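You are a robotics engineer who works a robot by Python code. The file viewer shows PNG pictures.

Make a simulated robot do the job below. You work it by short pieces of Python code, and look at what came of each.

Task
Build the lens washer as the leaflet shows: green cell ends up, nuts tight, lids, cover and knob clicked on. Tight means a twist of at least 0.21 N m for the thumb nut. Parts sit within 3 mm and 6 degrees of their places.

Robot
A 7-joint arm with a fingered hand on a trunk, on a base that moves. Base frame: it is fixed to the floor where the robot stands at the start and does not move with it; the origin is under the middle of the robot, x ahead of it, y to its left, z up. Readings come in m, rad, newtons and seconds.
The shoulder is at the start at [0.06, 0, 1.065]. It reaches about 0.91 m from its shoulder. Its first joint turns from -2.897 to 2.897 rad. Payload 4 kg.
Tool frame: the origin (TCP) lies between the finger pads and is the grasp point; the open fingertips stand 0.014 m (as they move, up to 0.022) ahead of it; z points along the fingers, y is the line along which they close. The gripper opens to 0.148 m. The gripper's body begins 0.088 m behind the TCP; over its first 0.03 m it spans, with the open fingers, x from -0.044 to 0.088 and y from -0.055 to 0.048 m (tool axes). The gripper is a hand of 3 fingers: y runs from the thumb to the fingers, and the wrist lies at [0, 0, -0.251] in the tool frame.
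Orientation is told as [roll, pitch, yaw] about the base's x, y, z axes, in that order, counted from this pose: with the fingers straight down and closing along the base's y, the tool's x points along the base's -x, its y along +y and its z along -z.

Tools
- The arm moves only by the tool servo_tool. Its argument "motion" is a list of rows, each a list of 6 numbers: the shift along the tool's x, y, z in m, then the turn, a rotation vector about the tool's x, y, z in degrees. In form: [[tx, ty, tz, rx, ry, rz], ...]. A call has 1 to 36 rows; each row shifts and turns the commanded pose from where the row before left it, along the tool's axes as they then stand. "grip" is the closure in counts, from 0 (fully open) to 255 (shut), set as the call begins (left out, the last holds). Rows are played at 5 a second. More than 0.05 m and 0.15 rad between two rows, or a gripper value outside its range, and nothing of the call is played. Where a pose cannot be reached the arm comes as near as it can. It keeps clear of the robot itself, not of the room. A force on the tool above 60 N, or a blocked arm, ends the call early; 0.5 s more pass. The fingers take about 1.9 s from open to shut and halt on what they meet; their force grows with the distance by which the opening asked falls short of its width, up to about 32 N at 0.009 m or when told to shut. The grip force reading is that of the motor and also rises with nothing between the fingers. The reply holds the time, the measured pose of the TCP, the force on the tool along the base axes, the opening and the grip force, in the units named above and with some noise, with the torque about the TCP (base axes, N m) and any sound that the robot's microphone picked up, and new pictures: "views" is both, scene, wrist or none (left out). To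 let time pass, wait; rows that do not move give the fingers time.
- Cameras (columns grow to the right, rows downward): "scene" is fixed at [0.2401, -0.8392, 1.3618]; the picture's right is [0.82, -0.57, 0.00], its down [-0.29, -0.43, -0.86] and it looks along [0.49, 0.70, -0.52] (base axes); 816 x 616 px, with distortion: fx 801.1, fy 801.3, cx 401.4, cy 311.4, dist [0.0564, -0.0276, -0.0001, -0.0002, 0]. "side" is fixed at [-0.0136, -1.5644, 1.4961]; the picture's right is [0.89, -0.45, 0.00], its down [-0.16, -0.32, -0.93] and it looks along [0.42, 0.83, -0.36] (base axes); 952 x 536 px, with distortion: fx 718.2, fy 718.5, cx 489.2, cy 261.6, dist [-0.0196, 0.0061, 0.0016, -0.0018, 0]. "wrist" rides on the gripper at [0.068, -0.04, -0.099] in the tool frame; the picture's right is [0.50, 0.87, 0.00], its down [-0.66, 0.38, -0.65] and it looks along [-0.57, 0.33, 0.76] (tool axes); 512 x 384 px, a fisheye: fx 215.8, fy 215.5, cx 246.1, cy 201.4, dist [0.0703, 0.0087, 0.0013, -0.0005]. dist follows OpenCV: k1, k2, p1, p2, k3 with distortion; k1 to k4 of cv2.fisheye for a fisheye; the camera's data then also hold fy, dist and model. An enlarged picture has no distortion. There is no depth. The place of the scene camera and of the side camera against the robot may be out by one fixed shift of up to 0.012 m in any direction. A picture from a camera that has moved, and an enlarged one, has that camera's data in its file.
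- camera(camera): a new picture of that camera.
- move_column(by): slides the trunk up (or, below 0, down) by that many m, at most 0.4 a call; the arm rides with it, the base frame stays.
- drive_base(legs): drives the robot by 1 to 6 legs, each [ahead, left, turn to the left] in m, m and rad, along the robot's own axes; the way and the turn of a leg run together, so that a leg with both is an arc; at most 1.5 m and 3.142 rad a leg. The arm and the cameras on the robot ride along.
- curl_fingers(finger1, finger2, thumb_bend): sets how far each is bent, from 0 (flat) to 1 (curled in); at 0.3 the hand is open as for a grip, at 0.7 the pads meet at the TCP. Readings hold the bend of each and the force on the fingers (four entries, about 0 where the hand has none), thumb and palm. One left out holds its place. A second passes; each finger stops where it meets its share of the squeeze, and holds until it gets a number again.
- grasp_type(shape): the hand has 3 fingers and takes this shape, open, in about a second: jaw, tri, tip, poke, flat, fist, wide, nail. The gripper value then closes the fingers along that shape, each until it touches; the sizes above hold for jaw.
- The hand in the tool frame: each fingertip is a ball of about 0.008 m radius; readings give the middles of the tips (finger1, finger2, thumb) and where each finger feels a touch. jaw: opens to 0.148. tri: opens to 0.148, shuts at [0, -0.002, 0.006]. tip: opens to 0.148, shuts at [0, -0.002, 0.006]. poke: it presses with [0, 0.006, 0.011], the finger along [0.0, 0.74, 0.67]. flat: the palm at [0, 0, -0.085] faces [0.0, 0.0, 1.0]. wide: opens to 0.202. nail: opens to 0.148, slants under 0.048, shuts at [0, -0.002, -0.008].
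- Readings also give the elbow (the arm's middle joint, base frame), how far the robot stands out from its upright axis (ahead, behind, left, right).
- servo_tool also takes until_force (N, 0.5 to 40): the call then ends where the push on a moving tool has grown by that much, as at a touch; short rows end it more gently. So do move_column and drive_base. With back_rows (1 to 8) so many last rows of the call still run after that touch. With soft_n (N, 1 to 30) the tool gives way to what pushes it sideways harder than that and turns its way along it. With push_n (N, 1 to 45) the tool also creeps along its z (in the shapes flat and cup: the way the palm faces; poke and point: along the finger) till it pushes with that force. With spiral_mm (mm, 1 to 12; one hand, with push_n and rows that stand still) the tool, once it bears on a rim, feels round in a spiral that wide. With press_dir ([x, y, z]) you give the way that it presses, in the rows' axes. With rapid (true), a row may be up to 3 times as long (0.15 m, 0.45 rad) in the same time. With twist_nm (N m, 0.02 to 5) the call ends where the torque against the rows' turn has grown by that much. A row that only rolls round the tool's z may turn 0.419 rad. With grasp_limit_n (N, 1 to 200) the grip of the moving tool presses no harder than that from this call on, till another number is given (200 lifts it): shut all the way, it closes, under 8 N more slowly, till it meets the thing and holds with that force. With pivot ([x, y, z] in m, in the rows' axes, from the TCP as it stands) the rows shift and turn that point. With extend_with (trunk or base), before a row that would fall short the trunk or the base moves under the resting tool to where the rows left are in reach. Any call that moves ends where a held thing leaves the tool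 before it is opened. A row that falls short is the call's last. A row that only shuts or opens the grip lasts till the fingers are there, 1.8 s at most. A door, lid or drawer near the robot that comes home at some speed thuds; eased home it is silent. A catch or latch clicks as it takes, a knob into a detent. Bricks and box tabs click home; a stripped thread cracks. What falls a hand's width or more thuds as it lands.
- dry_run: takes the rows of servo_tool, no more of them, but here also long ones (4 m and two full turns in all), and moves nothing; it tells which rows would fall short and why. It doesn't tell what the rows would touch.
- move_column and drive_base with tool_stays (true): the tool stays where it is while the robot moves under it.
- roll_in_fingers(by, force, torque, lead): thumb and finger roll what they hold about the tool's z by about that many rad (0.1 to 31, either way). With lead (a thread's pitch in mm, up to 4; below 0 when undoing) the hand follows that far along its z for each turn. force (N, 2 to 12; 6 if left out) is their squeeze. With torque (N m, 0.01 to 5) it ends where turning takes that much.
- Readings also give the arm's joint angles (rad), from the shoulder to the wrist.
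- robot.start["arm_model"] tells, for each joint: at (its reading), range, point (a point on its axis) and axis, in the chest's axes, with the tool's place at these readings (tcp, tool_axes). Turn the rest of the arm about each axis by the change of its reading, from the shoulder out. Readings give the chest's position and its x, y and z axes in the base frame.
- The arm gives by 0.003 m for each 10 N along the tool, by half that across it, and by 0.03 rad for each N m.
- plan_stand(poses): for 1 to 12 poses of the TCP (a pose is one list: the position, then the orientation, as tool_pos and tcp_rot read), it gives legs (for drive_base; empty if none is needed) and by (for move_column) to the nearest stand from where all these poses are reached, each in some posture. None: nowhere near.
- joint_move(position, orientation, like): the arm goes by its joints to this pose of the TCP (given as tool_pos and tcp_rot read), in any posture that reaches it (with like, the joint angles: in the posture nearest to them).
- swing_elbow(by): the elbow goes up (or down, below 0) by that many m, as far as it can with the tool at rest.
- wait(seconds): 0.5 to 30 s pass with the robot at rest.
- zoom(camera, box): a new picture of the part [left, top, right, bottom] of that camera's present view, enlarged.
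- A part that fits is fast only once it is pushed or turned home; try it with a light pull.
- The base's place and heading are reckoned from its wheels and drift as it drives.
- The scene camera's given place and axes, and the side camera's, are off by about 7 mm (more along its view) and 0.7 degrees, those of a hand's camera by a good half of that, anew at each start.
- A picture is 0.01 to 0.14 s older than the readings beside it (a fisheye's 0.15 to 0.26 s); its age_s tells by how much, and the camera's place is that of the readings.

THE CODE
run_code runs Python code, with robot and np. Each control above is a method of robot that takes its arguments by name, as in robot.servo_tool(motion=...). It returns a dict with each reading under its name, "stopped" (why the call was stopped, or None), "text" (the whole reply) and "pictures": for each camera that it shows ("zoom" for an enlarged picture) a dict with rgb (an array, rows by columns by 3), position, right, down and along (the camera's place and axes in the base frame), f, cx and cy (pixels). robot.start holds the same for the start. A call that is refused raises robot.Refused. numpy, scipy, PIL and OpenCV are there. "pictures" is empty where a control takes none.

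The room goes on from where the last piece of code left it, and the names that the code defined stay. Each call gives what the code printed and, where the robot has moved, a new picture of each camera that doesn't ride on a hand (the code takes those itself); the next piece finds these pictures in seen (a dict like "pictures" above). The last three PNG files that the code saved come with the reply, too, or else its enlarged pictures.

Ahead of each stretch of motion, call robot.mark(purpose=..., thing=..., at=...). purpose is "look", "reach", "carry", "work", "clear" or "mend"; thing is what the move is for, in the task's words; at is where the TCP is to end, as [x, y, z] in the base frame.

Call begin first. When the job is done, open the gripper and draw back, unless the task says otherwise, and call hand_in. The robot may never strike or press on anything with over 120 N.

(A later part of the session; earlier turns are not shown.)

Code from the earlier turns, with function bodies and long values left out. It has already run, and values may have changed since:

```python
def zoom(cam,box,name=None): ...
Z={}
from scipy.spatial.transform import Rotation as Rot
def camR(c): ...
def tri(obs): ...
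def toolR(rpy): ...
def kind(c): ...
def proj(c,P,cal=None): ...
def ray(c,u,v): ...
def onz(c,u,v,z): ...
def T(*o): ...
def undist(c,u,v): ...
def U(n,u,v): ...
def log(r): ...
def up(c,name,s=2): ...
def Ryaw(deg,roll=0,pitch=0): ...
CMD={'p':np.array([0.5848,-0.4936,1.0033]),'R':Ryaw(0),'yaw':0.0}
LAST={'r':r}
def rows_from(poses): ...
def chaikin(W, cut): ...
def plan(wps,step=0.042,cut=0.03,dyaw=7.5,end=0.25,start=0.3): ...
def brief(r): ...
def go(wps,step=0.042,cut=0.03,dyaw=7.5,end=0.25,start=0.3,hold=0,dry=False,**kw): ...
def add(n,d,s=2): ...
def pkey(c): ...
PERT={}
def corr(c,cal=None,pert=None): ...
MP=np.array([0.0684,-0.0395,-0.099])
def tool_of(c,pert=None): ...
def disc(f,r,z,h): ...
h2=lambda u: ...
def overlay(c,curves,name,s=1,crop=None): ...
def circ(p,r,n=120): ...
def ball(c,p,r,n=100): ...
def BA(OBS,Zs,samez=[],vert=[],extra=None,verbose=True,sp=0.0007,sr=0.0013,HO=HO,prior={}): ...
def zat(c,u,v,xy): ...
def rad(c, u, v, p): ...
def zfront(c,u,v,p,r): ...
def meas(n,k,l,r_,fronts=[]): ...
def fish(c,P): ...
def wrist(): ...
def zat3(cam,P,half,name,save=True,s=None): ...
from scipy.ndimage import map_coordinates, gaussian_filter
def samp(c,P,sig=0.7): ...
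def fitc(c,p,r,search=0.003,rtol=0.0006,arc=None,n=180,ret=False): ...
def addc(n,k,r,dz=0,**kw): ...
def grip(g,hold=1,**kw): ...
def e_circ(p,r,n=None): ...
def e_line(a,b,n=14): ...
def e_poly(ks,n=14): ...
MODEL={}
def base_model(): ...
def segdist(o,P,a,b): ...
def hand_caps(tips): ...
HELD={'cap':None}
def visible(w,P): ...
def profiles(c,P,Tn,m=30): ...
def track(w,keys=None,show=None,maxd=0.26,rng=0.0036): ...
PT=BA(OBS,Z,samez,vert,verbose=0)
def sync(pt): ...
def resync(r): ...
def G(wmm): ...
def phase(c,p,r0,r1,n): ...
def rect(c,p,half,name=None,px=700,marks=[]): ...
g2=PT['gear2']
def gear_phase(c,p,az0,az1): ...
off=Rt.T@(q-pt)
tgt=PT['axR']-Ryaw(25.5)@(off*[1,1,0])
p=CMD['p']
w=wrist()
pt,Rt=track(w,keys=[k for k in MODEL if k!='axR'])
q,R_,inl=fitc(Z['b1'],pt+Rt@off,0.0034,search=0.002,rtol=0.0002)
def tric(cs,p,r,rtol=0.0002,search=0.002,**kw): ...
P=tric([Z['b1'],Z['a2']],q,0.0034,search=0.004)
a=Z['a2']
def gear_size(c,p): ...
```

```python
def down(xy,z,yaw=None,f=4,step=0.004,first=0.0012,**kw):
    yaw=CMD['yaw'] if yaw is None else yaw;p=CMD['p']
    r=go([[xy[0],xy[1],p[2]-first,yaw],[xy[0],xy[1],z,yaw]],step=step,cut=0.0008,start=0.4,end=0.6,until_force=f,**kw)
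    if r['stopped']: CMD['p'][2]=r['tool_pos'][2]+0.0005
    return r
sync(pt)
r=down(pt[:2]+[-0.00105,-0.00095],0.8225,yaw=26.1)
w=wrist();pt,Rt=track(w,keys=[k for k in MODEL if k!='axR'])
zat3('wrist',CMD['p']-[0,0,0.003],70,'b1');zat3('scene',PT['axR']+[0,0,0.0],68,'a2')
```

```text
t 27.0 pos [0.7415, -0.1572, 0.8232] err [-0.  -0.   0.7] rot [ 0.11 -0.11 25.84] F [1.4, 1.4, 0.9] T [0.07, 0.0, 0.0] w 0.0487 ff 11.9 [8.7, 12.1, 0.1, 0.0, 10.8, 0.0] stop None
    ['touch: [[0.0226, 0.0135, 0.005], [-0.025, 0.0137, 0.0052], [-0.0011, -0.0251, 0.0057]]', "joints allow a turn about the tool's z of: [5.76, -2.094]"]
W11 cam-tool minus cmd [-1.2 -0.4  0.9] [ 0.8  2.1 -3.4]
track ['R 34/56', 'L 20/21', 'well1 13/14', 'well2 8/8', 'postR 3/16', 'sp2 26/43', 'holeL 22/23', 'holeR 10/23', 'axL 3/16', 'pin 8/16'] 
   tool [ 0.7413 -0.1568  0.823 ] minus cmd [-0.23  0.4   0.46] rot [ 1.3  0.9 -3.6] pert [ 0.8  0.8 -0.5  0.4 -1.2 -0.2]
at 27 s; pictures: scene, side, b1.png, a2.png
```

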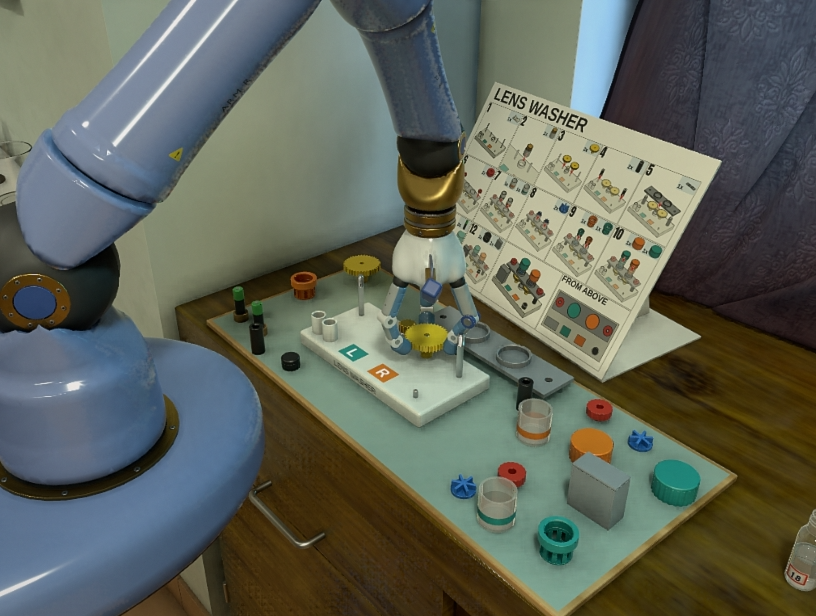

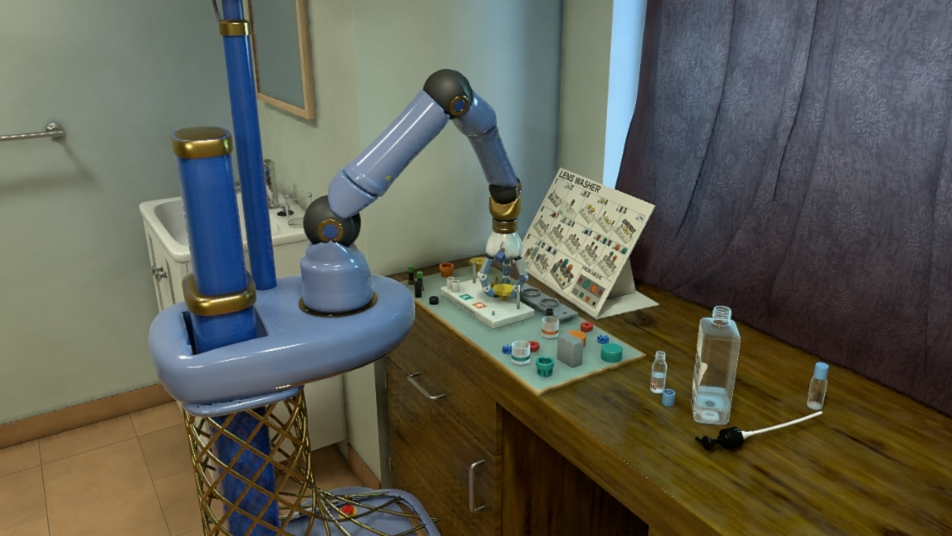

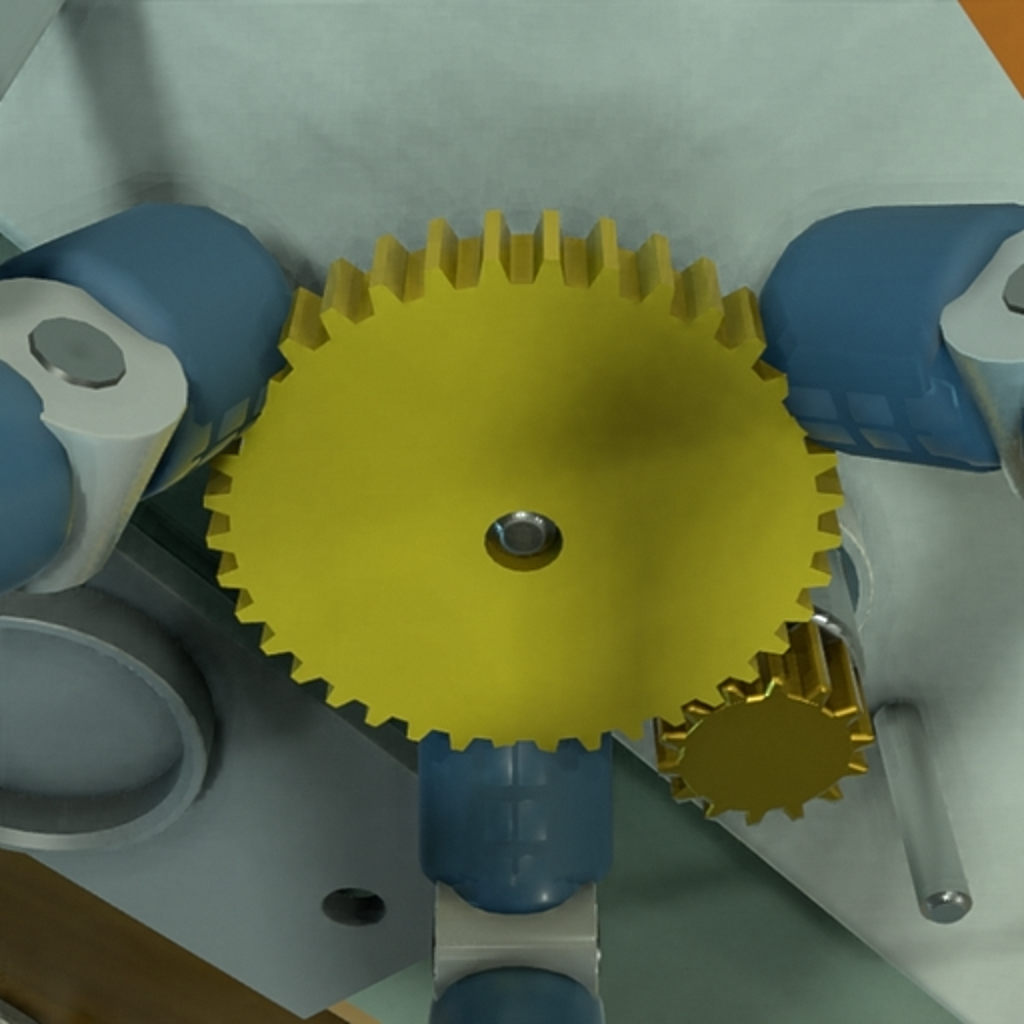

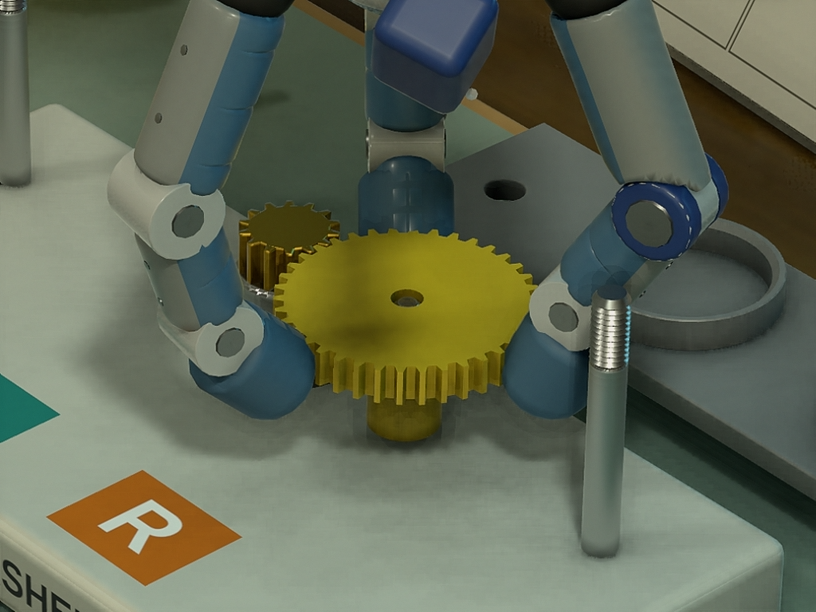

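```python
robot.mark(purpose='clear',thing='gear',at=[0.7415,-0.157,0.823])
r=grip(G(63));HELD['cap']=None
g1=PT['gear1'];p=CMD['p']
robot.mark(purpose='reach',thing='gear',at=[float(g1[0]),float(g1[1]),0.80])
r=go([[p[0],p[1],0.885,26],[g1[0],g1[1],0.885,46],[g1[0],g1[1],0.826,46]],grip=G(66),cut=0.022,end=0.15)
PT['gR']=np.r_[PT['axR'][:2],0.8199];MODEL.pop('axR')
w=wrist();pt,Rt=track(w,keys=[k for k in MODEL if k!='gear1'])
zat3('wrist',g1,70,'b1',save=False);zat3('scene',PT['ring']+[0,0,0.01],68,'a2')
q,R_,inl=fitc(Z['b1'],g1,0.0034,search=0.002,rtol=0.0002);print(q,R_,inl,(q-pt)*1000,gear_phase(Z['b1'],q,45,108))
```

```text
t 28.3 pos [0.7413, -0.1582, 0.8234] err [-0.2 -1.   0.9] rot [ 0.11  0.   25.73] F [-0.4, 0.0, 0.5] T [0.03, -0.04, 0.02] w 0.0621 ff 0.1 [0.0, 0.0, 0.1, 0.0, 0.0, 0.0] stop None
    ['mean force: [0.8, 0.75, -0.07]', "joints allow a turn about the tool's z of: [5.76, -2.094]"]
   tips r [37.9 39.  39.9] z [6.  5.8 5.8] centre [-0.66 -0.96] dia 61.9
t 31.2 pos [0.7997, 0.0926, 0.8248] err [ 0.9  0.1 -1.2] rot [-0.17  0.11 46.01] F [0.8, 0.2, 0.2] T [-0.03, 0.01, -0.01] w 0.0644 ff 0.1 [0.0, 0.1, 0.1, 0.0, 0.0, 0.1] stop None
    ["joints allow a turn about the tool's z of: [5.236, -1.745]"]
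W12 cam-tool minus cmd [-1.1  1.2  0.3] [-4.4 -0.7  1.7]
Traceback (most recent call last):
  File "code37", line 8, in <module>
    w=wrist();pt,Rt=track(w,keys=[k for k in MODEL if k!='gear1'])
                    ~~~~~^^^^^^^^^^^^^^^^^^^^^^^^^^^^^^^^^^^^^^^^^
  File "code27", line 62, in track
    J,s,G,F=lin(45);g=np.arange(-rng,rng+1e-9,0.0002);C=np.stack(np.meshgrid(g,g,g,indexing='ij'),-1).reshape(-1,3);sc=np.zeros(len(C))
            ~~~^^^^
  File "code27", line 61, in lin
    return np.vstack([a[0] for a in out]),out[0][1],np.vstack([a[2] for a in out]),np.concatenate([a[3] for a in out])
           ~~~~~~~~~^^^^^^^^^^^^^^^^^^^^^
ValueError: need at least one array to concatenate
at 31 s; pictures: scene, side
```

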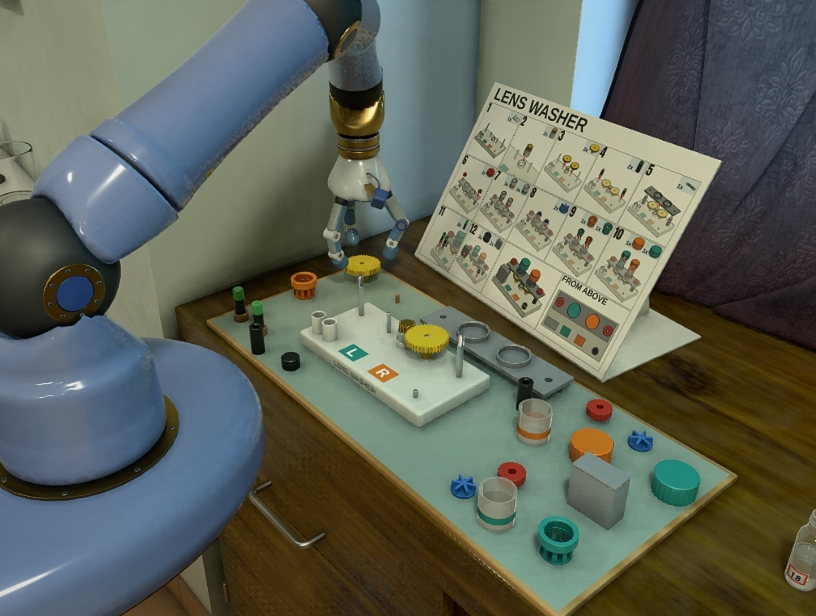

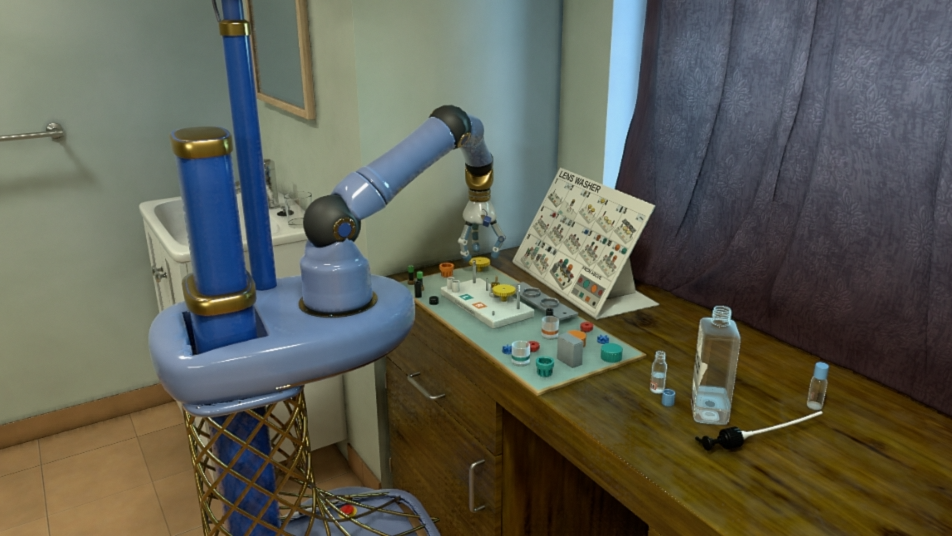

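```python
def guess(w):
    corr(w);pc,Rc=w['cmd'];pt,Rt=tool_of(w,{})
    Rn=Rot.from_rotvec(0.6*Rot.from_matrix(Rc@Rt.T).as_rotvec()).as_matrix()
    pn=0.5*pc+0.35*pt+0.15*np.array(LAST['r']['tool_pos'])+[0,0,0.0003]
    PERT[w['_k']]=np.r_[pn+Rn@Rt@MP-np.array(w['position']),Rot.from_matrix(Rn).as_rotvec()]
    return tool_of(w)
pt,Rt=guess(w);print(pt)
zat3('wrist',g1,70,'b1');zat3('scene',PT['ring']+[0,0,0.01],68,'a2')
q,R_,inl=fitc(Z['b1'],g1,0.0034,search=0.002,rtol=0.0002);print(q,R_,inl,(q-pt)*1000,gear_phase(Z['b1'],q,45,108))
```

```text
[0.7986 0.0929 0.8262]
[0.7982 0.0923 0.7979] 0.0034275629146879026 1.0 [ -0.3864  -0.6153 -28.3375] [(40, np.float64(7.03), np.float64(1.63))]
at 31 s; pictures: b1.png, a2.png
```

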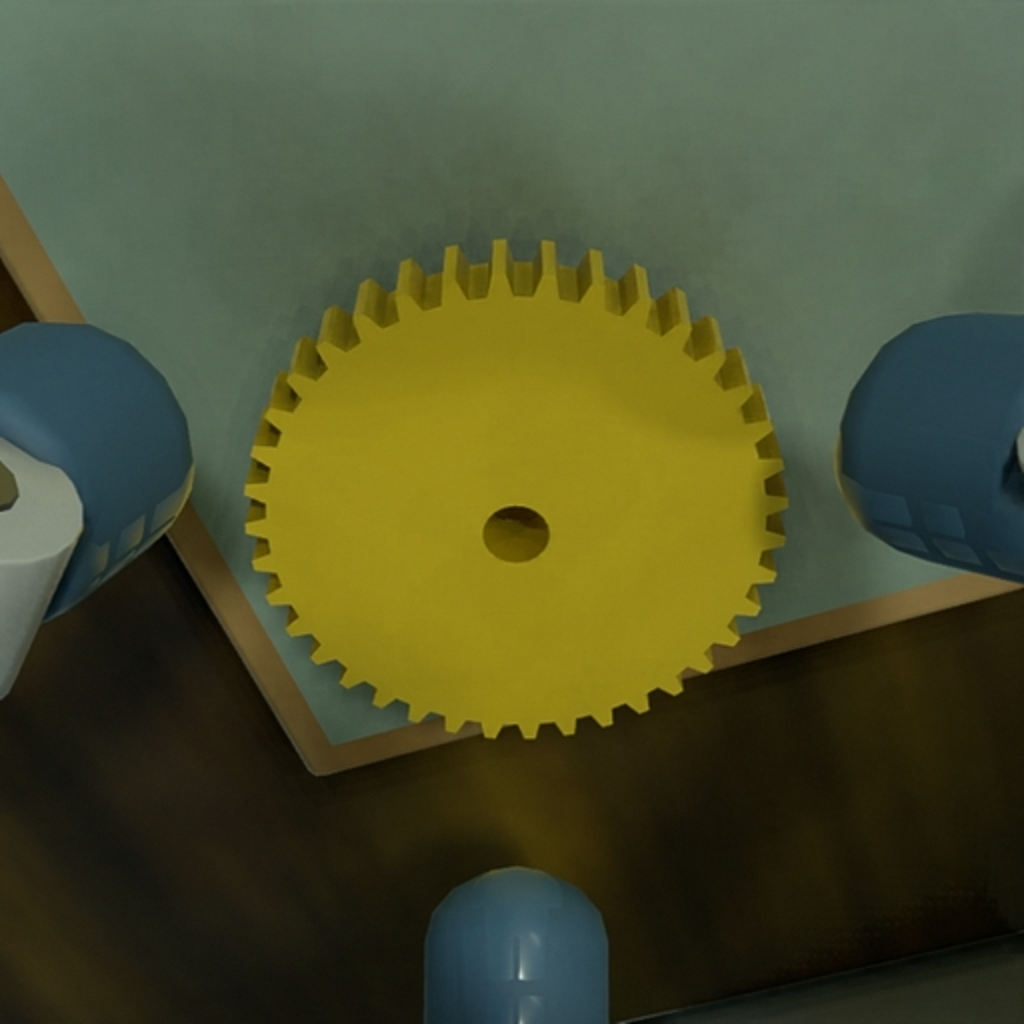

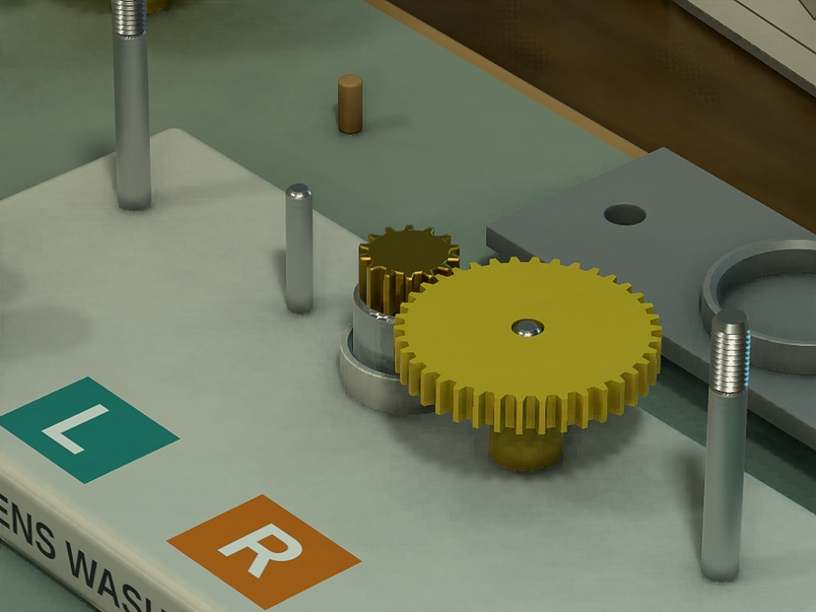

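```python
NAT=np.array([-0.0003,0.0012,0])
sync(pt);t=q-Ryaw(46)@NAT
r=go([[t[0],t[1],0.815,46],[t[0],t[1],0.8003,46]],step=0.015,cut=0.01)
r=grip(255,grasp_limit_n=12)
w=wrist();pt,Rt=guess(w);zat3('wrist',g1,70,'b0',save=False)
q,R_,inl=fitc(Z['b0'],g1,0.0034,search=0.003,rtol=0.0002);off=Rt.T@(q-pt);print('gear top',q,R_,inl,'in tool',off*1000)
MODEL.pop('gear1');MODEL['gR']=e_circ(np.r_[PT['axR'][:2],0.8191],0.0034)
tgt=PT['axL']-Ryaw(47)@NAT
robot.mark(purpose='carry',thing='gear',at=[float(tgt[0]),float(tgt[1]),0.823])
p=CMD['p']
r=go([[p[0],p[1],0.897,46],[tgt[0]+0.004,tgt[1]+0.004,0.897,47],[tgt[0],tgt[1],0.8575,47]],step=0.035,cut=0.02,end=0.15)
HELD['cap']=(np.array([0,0,0.003]),np.array([0,0,0.01]),0.03)
w=wrist();pt,Rt=track(w,keys=[k for k in MODEL if k!='axL'])
zat3('wrist',CMD['p']-[0,0,0.003],70,'b1',save=False);zat3('scene',PT['axL']+[0,0,0.010],68,'a2')
q,R_,inl=fitc(Z['b1'],pt+Rt@off,0.0034,search=0.003,rtol=0.0002);print('gear top',q,R_,inl,'in tool',Rt.T@(q-pt)*1000,'minus axle',(q-PT['axL'])*1000)
print(gear_phase(Z['b1'],q,45,108))
q2,R_,inl=fitc(Z['a2'],q,0.0034,search=0.004,rtol=0.0002);print('scene',(q2-PT['axL'])*1000,inl)
rect(Z['b1'],q,0.031,'r1.png',marks=[q,circ(q,0.0283,120)])
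```

```text
t 32.3 pos [0.799, 0.0903, 0.7994] err [ 0.2 -0.9 -0.9] rot [-0.17  0.11 46.01] F [-0.8, -0.5, -0.6] T [0.0, -0.01, -0.04] w 0.0644 ff 0.1 [0.0, 0.0, 0.1, 0.0, 0.0, 0.1] stop None
    ["joints allow a turn about the tool's z of: [5.411, -1.745]"]
t 33.7 pos [0.7991, 0.0904, 0.7993] err [ 0.3 -0.8 -1. ] rot [-0.17  0.11 46.01] F [-0.6, -0.5, -0.2] T [-0.01, -0.01, -0.02] w 0.0472 ff 12.1 [11.1, 10.8, 0.0, 0.1, 10.9, 0.0] stop None
    ['mean force: [-0.01, 0.08, 0.04]', 'touch: [[0.021, 0.0123, 0.0057], [-0.0249, 0.013, 0.0064], [-0.0005, -0.0261, 0.0065]]', "joints allow a turn about the tool's z of: [5.411, -1.745]"]
   tips r [29.4 31.9 30.4] z [6.1 6.6 6. ] centre [-1.47  0.15] dia 45.2
W13 cam-tool minus cmd [-1.5  0.2  0.6] [-3.2  0.1  2.6]
gear top [0.7992 0.0925 0.7979] 0.00348938214887027 1.0 in tool [-1.5624  0.3128  2.7628]
t 36.6 pos [0.7351, -0.0824, 0.8582] err [1.3 0.7 0.7] rot [ 0.06 -0.06 47.1 ] F [0.8, 0.7, 0.2] T [0.02, 0.01, -0.01] w 0.0477 ff 11.7 [10.2, 11.1, 0.0, 0.0, 11.2, 0.1] stop None
    ['touch: [[0.0202, 0.0118, 0.0059], [-0.0258, 0.0129, 0.0063], [-0.0016, -0.0255, 0.0066]]', "joints allow a turn about the tool's z of: [5.934, -1.745]"]
W14 cam-tool minus cmd [-0.3 -0.1  1.8] [1.8 0.1 2.5]
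track ['R 43/56', 'L 54/56', 'postL 8/16', 'sp1 3/13', 'gR 11/17'] 
   tool [ 0.7343 -0.0833  0.8578] minus cmd [ 0.49 -0.29  0.28] rot [ 0.7 -0.3  1.7] pert [ 0.6 -0.1 -1.5 -1.1 -0.4 -0.8]
gear top [ 0.7356 -0.0817  0.855 ] 0.0034890725877584376 0.9944444444444445 in tool [-2.0991  0.1719  2.7631] minus axle [ 2.4649  0.3337 35.9002]
[(40, np.float64(7.63), np.float64(2.9))]
scene [ 3.3754  1.5396 35.9002] 0.9277777777777778
at 37 s; pictures: scene, side, a2.png, r1.png
```

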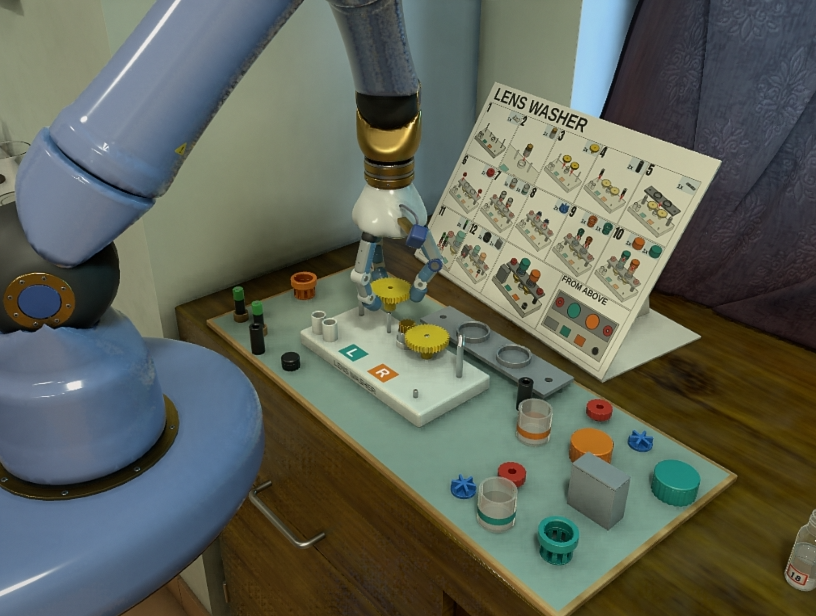

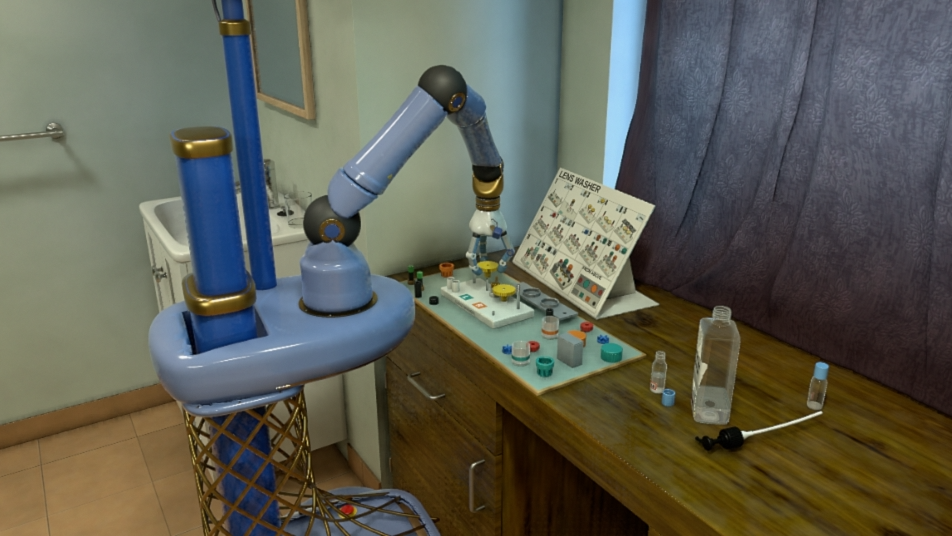

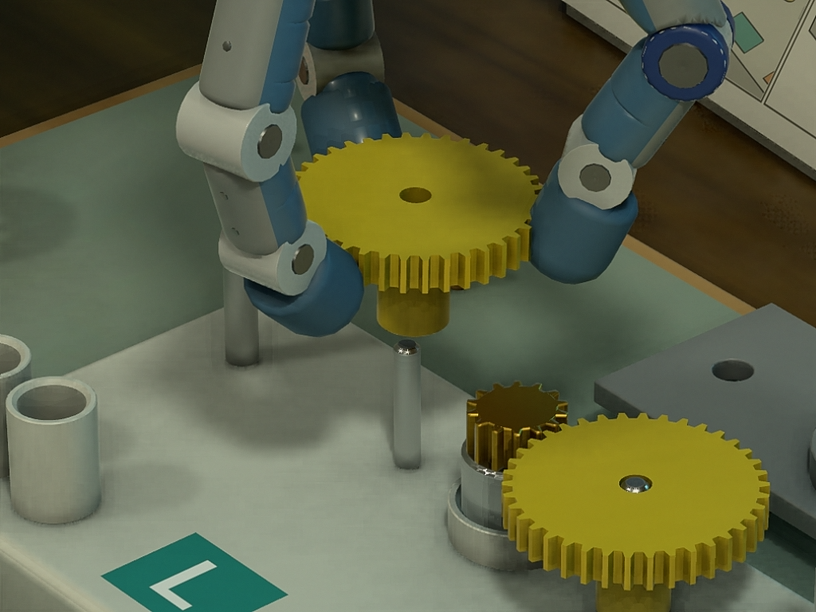

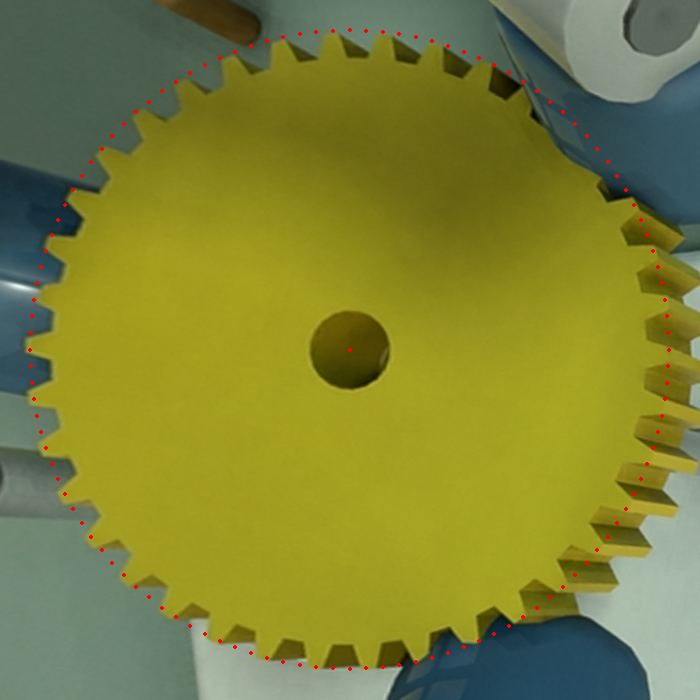

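```python
def fit_shape(cs,P,Tn,c0,sig=(0.003,0.003,0.003,0.06,0.06,0.03),ms=(8,5,3,2,2),vis=None,scale=False):
    """rigid fit of edge points P (about centre c0) in several pictures; returns centre, rotation"""
    c0=np.array(c0,float);x=np.zeros(7);Pm=np.diag(1/np.array(list(sig)+[0.02 if scale else 1e-7])**2)
    def pts(x): R=Rot.from_rotvec(x[3:6]).as_matrix();return c0+x[:3]+(P-c0)@R.T*(1+x[6]),Tn@R.T
    for m in ms:
        Js,es,ws=[],[],[]
        for ci,c in enumerate(cs):
            Q,T_=pts(x);ok=np.ones(len(Q),bool) if vis is None else vis[ci]
            uv,nrm,s,Gd=profiles(c,Q[ok],T_[ok],m);Gd=Gd*np.exp(-0.5*(s/m)**2)
            J=np.array([((proj(c,pts(x+np.eye(7)[j]*1e-5)[0][ok])-uv)*nrm).sum(1)/1e-5 for j in range(7)]).T
            e=s[Gd.argmax(1)];g=Gd.max(1);Js.append(J);es.append(e);ws.append(np.minimum(g/(np.median(g)+1e-9),1.2)*(np.abs(e)<m-0.3)*(g>0))
        J,e,ww=np.vstack(Js),np.concatenate(es),np.concatenate(ws);d=np.zeros(7)
        for it in range(10):
            wt=ww/(1+((e-J@d)/max(0.7,m/4))**2)/1.5**2;d=np.linalg.solve(J.T@(J*wt[:,None])+Pm,J.T@(wt*e)-Pm@x)
        x=x+d
    print('   shape: shift',np.round(x[:3]*1000,2),'rot deg',np.round(np.degrees(x[3:6]),2),'scale %.4f'%x[6],'inl %.2f'%np.mean(np.abs(e-J@d)<1))
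    return c0+x[:3],Rot.from_rotvec(x[3:6]).as_matrix(),pts(x)[0]
def gear_edges(c0,ph,rt=0.0283,rr=0.0257):
    L=[]
    for k in range(40):
        a=np.radians(ph+9*k);e1=np.array([np.cos(a),np.sin(a),0]);e2=np.array([-np.sin(a),np.cos(a),0])
        L+=[e_line(c0+rt*e1-0.0003*e2,c0+rt*e1+0.0003*e2,2)]
        for s in(1,-1): L+=[e_line(c0+(rt-0.0005)*e1+s*0.00066*e2,c0+(rr+0.0005)*e1+s*0.0011*e2,2)]
    L.append(e_circ(c0,0.00345,24))
    return np.vstack([l[0] for l in L]),np.vstack([l[1] for l in L])
P_,T_=gear_edges(q,7.6)
c_,Rg,Q=fit_shape([Z['b1']],P_,T_,q,ms=(5,4,3,2,2));print('top',(c_-PT['axL'])*1000,'bottom',(c_+Rg@[0,0,-0.0305]-PT['axL'])*1000)
overlay(Z['b1'],[(Q,(255,0,0))],'o1.png',2)
P_,T_=gear_edges(q2,7.6)
c2,Rg2,Q=fit_shape([Z['a2']],P_,T_,q2,ms=(4,3,2,2),sig=(0.001,0.001,1e-5,0.06,0.06,0.03));print('top',(c2-PT['axL'])*1000,'bottom',(c2+Rg2@[0,0,-0.0305]-PT['axL'])*1000)
a=Z['a2'];print('hub lateral',(rad(a,377,310,PT['axL'])+rad(a,449,310,PT['axL']))*500,'axle',(rad(a,393,400,PT['axL'])+rad(a,420.5,400,PT['axL']))*500)
```

```text
shape: shift [-0.01 -0.09  0.15] rot deg [0.19 0.54 0.22] scale 0.0000 inl 0.53
top [ 2.4591  0.2446 36.0463] bottom [2.1736 0.3432 5.5478]
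   shape: shift [-0.03  0.01  0.  ] rot deg [ 0.22  0.91 -0.2 ] scale 0.0000 inl 0.64
top [ 3.3427  1.5506 35.9002] bottom [2.8566 1.6659 5.4043]
hub lateral -1.3793825574432041 axle 0.13593749013563655
at 37 s; pictures: o1.png
```

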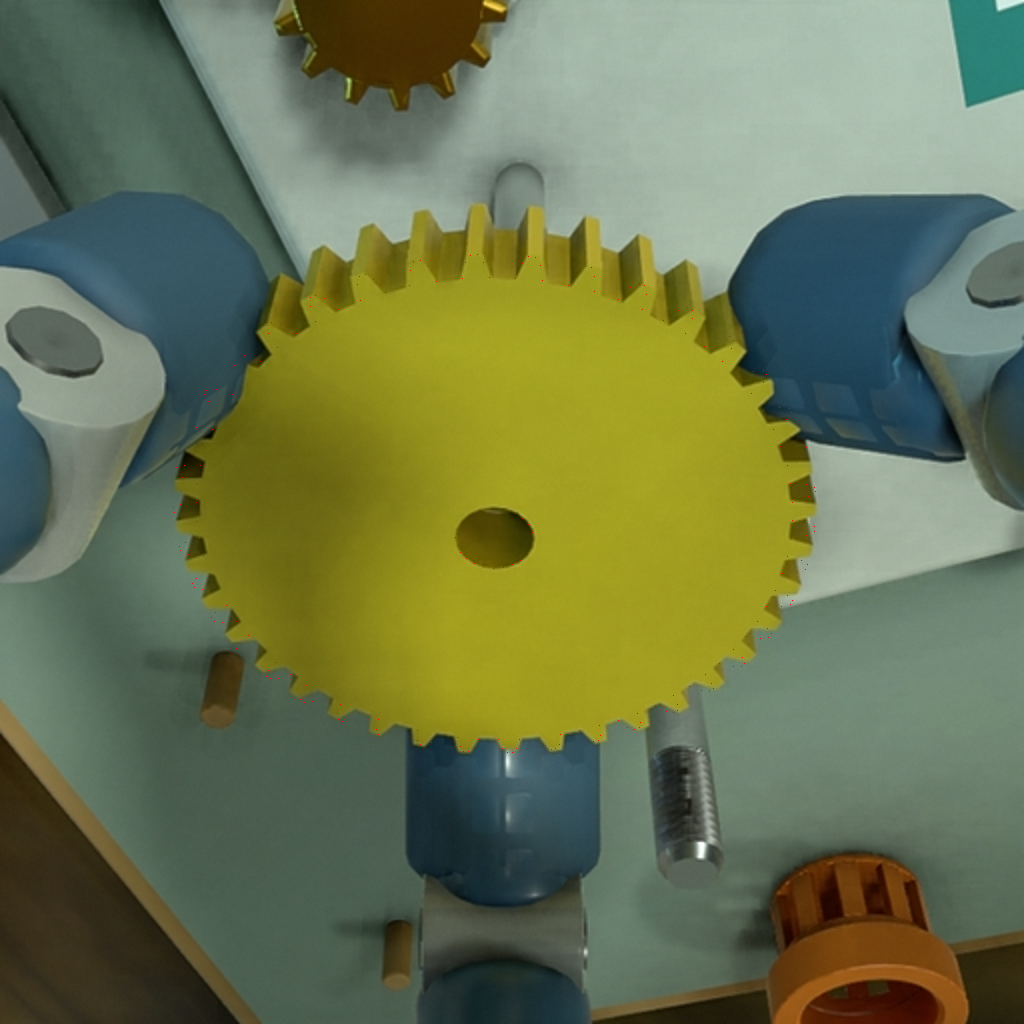

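```python
import io,contextlib
def score(c,Q,T_):
    uv,nrm,s,Gd=profiles(c,Q,T_,1);return np.sqrt(Gd[:,len(s)//2]).mean()
def multi(cs,P,Tn,c0,tilts=(-3,-1.5,0,1.5,3),**kw):
    out=[]
    for a in tilts:
        for b in tilts:
            R0_=Rot.from_rotvec(np.radians([a,b,0])).as_matrix()
            with contextlib.redirect_stdout(io.StringIO()): c_,Rg,Q=fit_shape(cs,c0+(P-c0)@R0_.T,Tn@R0_.T,c0,**kw)
            Rg=Rg@R0_;out.append((np.mean([score(c,Q,Tn@Rg.T) for c in cs]),c_,Rg,Q))
    out.sort(key=lambda o:-o[0])
    for o in out[:3]: print('   score %.3f'%o[0],np.round((o[1]-c0)*1000,2),np.round(np.degrees(Rot.from_matrix(o[2]).as_rotvec()),2))
    return out[0][1:]
P_,T_=gear_edges(q,7.6)
c_,Rg,Q=multi([Z['b1']],P_,T_,q,ms=(4,3,2,2,2));print('top',(c_-PT['axL'])*1000,'bottom',(c_+Rg@[0,0,-0.0305]-PT['axL'])*1000)
overlay(Z['b1'],[(Q,(255,0,0))],'o1.png',2)
qq,R_,inl=fitc(Z['b1'],np.r_[PT['axL'][:2],0.7885],0.003,search=0.002,rtol=0,arc=(190,325));print('axle foot',(qq-PT['axL'])*1000,inl)
```

```text
score 0.415 [ 0.05  0.16 -0.17] [0.45 1.01 0.36]
   score 0.414 [-0.02 -0.05  0.08] [0.31 0.53 0.17]
   score 0.414 [-0.01 -0.06  0.09] [0.27 0.51 0.2 ]
top [ 2.5188  0.4981 35.7274] bottom [1.9806 0.738  5.2331]
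axle foot [ -0.1467   0.1156 -30.6204] 1.0
at 37 s; pictures: o1.png
```

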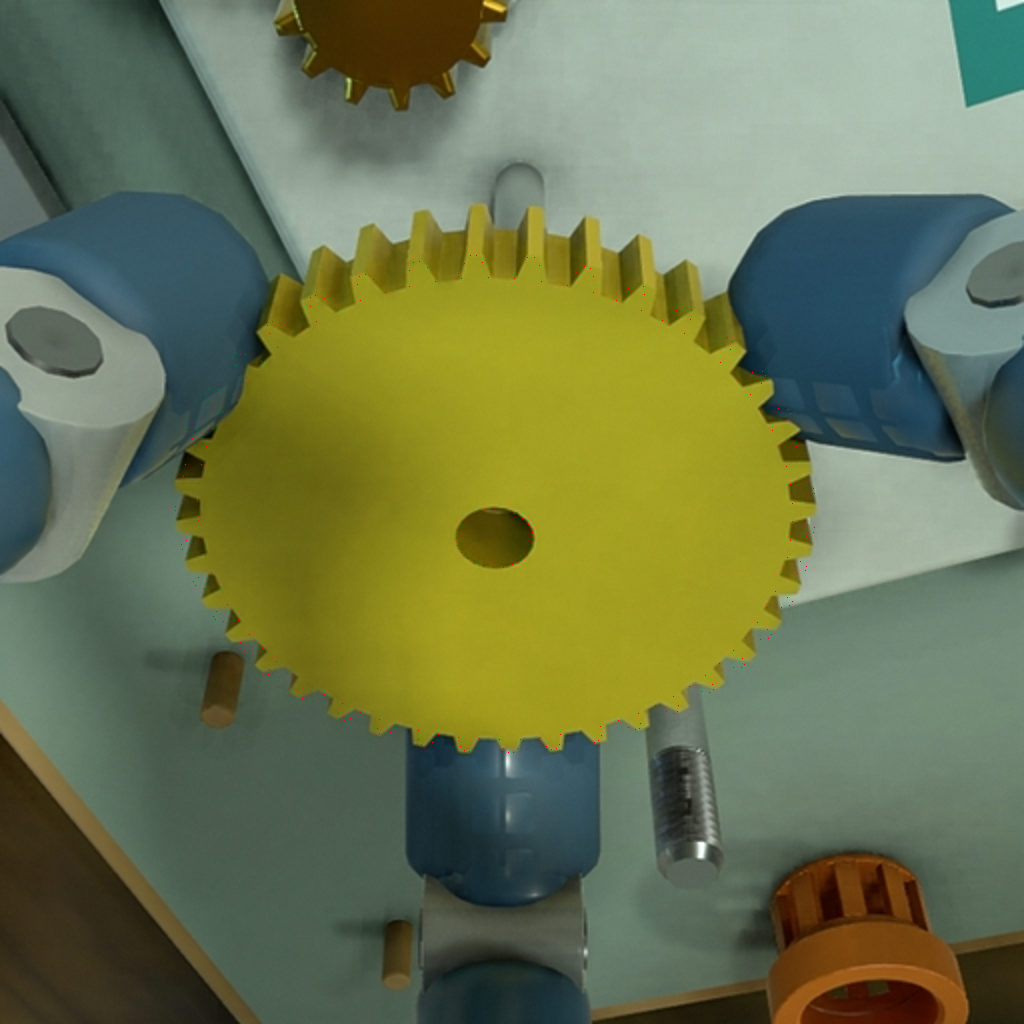

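```python
a=np.radians(np.arange(0,360,0.25));rs=np.linspace(0.0266,0.0276,5)
I=samp(Z['b1'],q+rs[None,:,None]*np.c_[np.cos(a),np.sin(a),0*a][:,None,:]).mean(1);y=np.nan_to_num(I[:,0]+I[:,1]-1.5*I[:,2]);y=y-gaussian_filter(y,36,mode='wrap')
zz={n:(y*np.exp(1j*n*a)).mean() for n in range(36,47)};print({n:round(abs(v),2) for n,v in zz.items()})
N=max(zz,key=lambda n:abs(zz[n]));ph=np.degrees(np.angle(zz[N]))/N%(360/N);print(N,ph)
def gear_edges(c0,ph,rt=0.0282,rr=0.0257):
    L=[]
    for k in range(N):
        a=np.radians(ph+360/N*k);e1=np.array([np.cos(a),np.sin(a),0]);e2=np.array([-np.sin(a),np.cos(a),0])
        L+=[e_line(c0+rt*e1-0.0003*e2,c0+rt*e1+0.0003*e2,2)]
        for s in(1,-1): L+=[e_line(c0+(rt-0.0005)*e1+s*0.00066*e2,c0+(rr+0.0005)*e1+s*0.0011*e2,2)]
    L.append(e_circ(c0,0.00345,24))
    return np.vstack([l[0] for l in L]),np.vstack([l[1] for l in L])
P_,T_=gear_edges(q,ph)
c_,Rg,Q=multi([Z['b1']],P_,T_,q,ms=(4,3,2,2,2),tilts=(-2,0,2));print('top',(c_-PT['axL'])*1000,'bottom',(c_+Rg@[0,0,-0.0305]-PT['axL'])*1000)
pin_=np.r_[PT['ring'][:2],0.8203];zat3('wrist',pin_,42,'b2',save=False);rect(Z['b2'],pin_,0.016,'r1.png',px=500,marks=[pin_,circ(pin_,0.0108,72)])
```

```text
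{36: np.float64(0.3), 37: np.float64(1.0), 38: np.float64(1.59), 39: np.float64(0.45), 40: np.float64(0.25), 41: np.float64(0.3), 42: np.float64(0.08), 43: np.float64(0.16), 44: np.float64(0.14), 45: np.float64(0.05), 46: np.float64(0.16)}
38 3.710812344467142
   score 0.632 [-0.13 -0.51  0.59] [0.81 0.93 0.35]
   score 0.632 [-0.13 -0.52  0.6 ] [0.82 0.95 0.36]
   score 0.632 [-0.13 -0.52  0.6 ] [0.81 0.95 0.36]
top [ 2.3375 -0.1797 36.4944] bottom [1.8406 0.2498 6.0015]
at 37 s; pictures: r1.png
```

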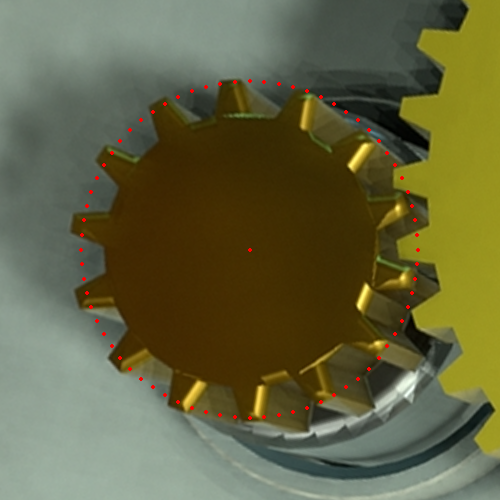

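```python
sync(pt)
r=down(pt[:2]+[-0.00205,-0.0002],0.8208,yaw=45.7,first=0.002)
w=wrist();pt,Rt=track(w,keys=[k for k in MODEL if k!='axL'])
zat3('scene',PT['ring']+[0,0,0.01],68,'a2')
```

```text
t 39.6 pos [0.7318, -0.0836, 0.8208] err [-0.4 -0.1  0. ] rot [ 0.   -0.17 45.61] F [1.7, 1.6, 0.0] T [0.0, -0.01, -0.02] w 0.0486 ff 12.2 [9.5, 11.2, 0.0, 0.0, 11.2, 0.0] stop stopped in row 11: the force on the tool changed by as much as was asked; the commanded pose now lies on the row's line, as far along as the tool got
    ['touch: [[0.0206, 0.0118, 0.0057], [-0.0255, 0.014, 0.0056], [-0.0003, -0.0261, 0.0046]]', "joints allow a turn about the tool's z of: [5.934, -1.92]", "stopped in row 11: the force on the tool changed by as much as was asked; the commanded pose now lies on the row's line, as far along as the tool got"]
W15 cam-tool minus cmd [-0.9  0.1  0.7] [ 2.2 -0.3 -2.3]
track ['R 42/56', 'L 37/50', 'postL 9/16', 'sp1 31/43', 'gR 13/17'] 
   tool [ 0.7314 -0.0835  0.821 ] minus cmd [-0.8   0.02 -0.33] rot [ 1.6 -0.1 -1.1] pert [ 0.2  0.  -1.  -0.6  0.2  1.2]
at 40 s; pictures: scene, side, a2.png
```

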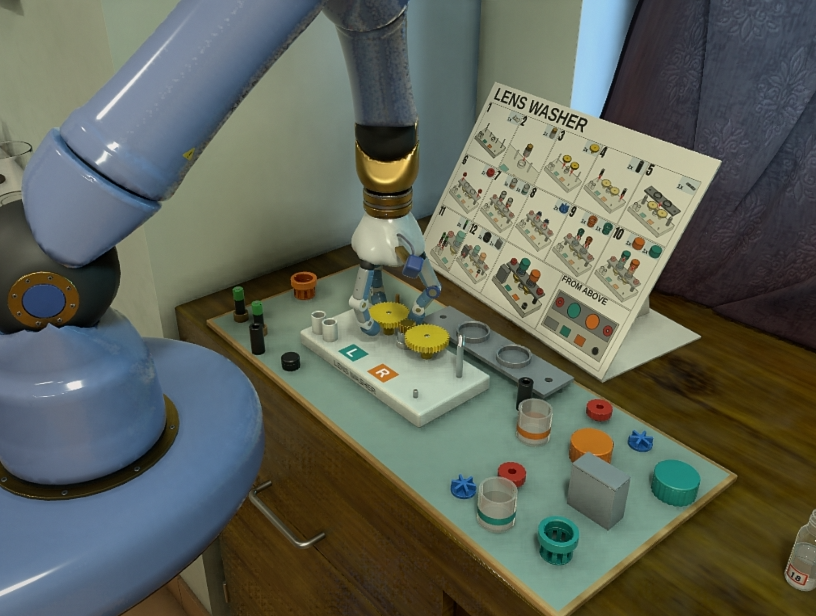

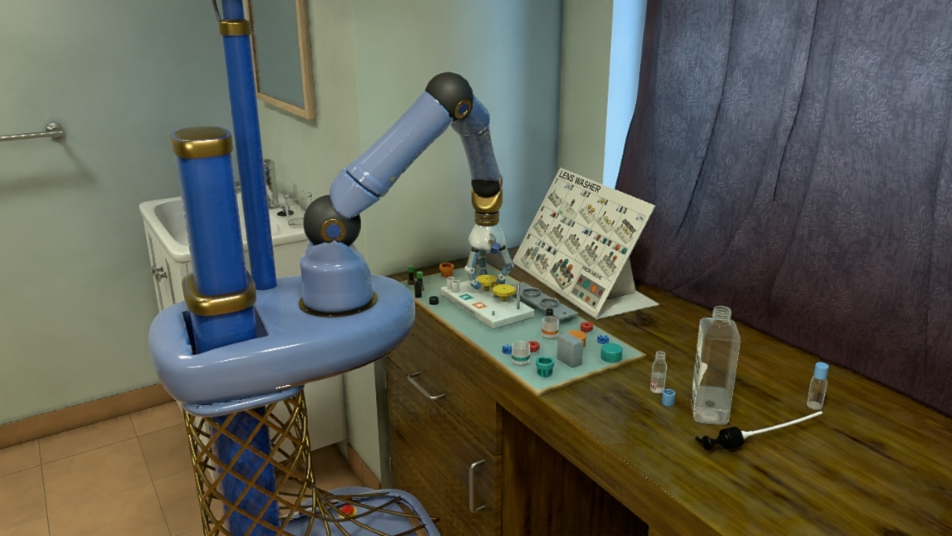

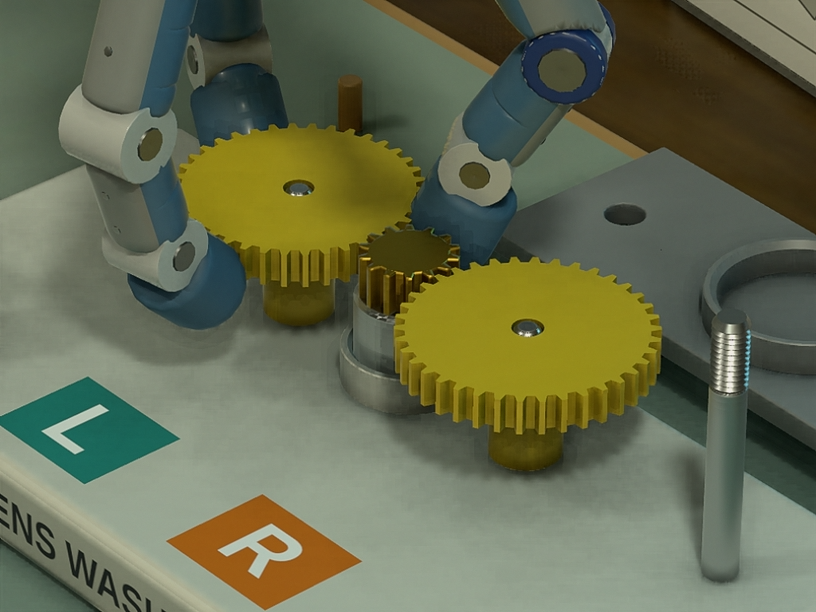

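```python
sync(pt)
robot.mark(purpose='clear',thing='gear',at=[0.7314,-0.0835,0.821])
r=grip(G(63));HELD['cap']=None
MODEL.pop('axL');MODEL['gL']=e_circ(np.r_[PT['axL'][:2],0.8191],0.0034)
s1=PT['sp1'];p=CMD['p'];t=s1-Ryaw(-38)@(NAT*0.5)
robot.mark(purpose='reach',thing='spacer',at=[float(t[0]),float(t[1]),0.806])
r=go([[p[0],p[1],0.872,45.7]],step=0.025,end=0.7)
r=go([[p[0]-0.03,p[1]+0.015,0.885,32],[t[0],t[1],0.875,-36],[t[0],t[1],0.835,-38]],grip=G(29),cut=0.02,start=0.7,end=0.15,dyaw=8.3)
def look(skip=(),**kw):
    w=wrist()
    try: return track(w,keys=[k for k in MODEL if k not in skip],**kw)
    except ValueError: print('no marks');return guess(w)
pt,Rt=look(['sp1'])
zat3('wrist',s1,45,'b1');zat3('scene',s1+[0,0,0.01],68,'a2')
q,R_,inl=fitc(Z['b1'],s1,0.0087,search=0.002,rtol=0.0003);print(q,R_,inl,'vs map',(q-s1)*1000,'vs tool',(q-pt)*1000)
```

```text
t 40.7 pos [0.7311, -0.0847, 0.8216] err [-0.3 -1.2  0.6] rot [ 0.   -0.17 45.61] F [0.5, 0.3, -0.3] T [-0.04, 0.01, 0.02] w 0.0625 ff 0.0 [0.1, 0.0, 0.0, 0.0, 0.0, 0.0] stop None
    ['mean force: [0.73, 1.04, 0.32]', "joints allow a turn about the tool's z of: [5.934, -1.92]"]
   tips r [37.5 40.5 38. ] z [6.4 5.6 5.2] centre [-1.73  0.64] dia 61.4
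t 41.9 pos [0.7317, -0.0839, 0.8723] err [ 0.3 -0.4  0.3] rot [-0.06 -0.11 45.61] F [-0.1, -0.9, 0.0] T [0.03, 0.01, -0.02] w 0.0621 ff 0.2 [0.1, 0.0, 0.0, 0.0, 0.0, 0.0] stop None
    ["joints allow a turn about the tool's z of: [5.934, -1.745]"]
t 45.0 pos [0.5828, 0.0032, 0.8362] err [ 1.4 -0.4  1.2] rot [ -0.17   0.34 -37.82] F [0.5, 0.4, 0.1] T [0.02, 0.03, -0.01] w 0.0288 ff 0.1 [0.0, 0.0, 0.0, 0.0, 0.1, 0.1] stop None
    ["joints allow a turn about the tool's z of: [4.189, -3.84]"]
W16 cam-tool minus cmd [ 0.1 -0.7  0.9] [0.6 6.4 4.2]
track ['L 30/30', 'well1 17/28', 'well2 25/48'] 
   tool [0.5821 0.0031 0.8367] minus cmd [ 0.73 -0.57  1.71] rot [0.5 3.2 2. ] pert [ 0.4  0.3  0.6 -0.1 -3.2 -2.2]
[0.5816 0.0047 0.8064] 0.00894209336910651 0.9277777777777778 vs map [-0.2312  0.6673  0.    ] vs tool [ -0.4741   1.6196 -30.3494]
at 45 s; pictures: scene, side, b1.png, a2.png
```

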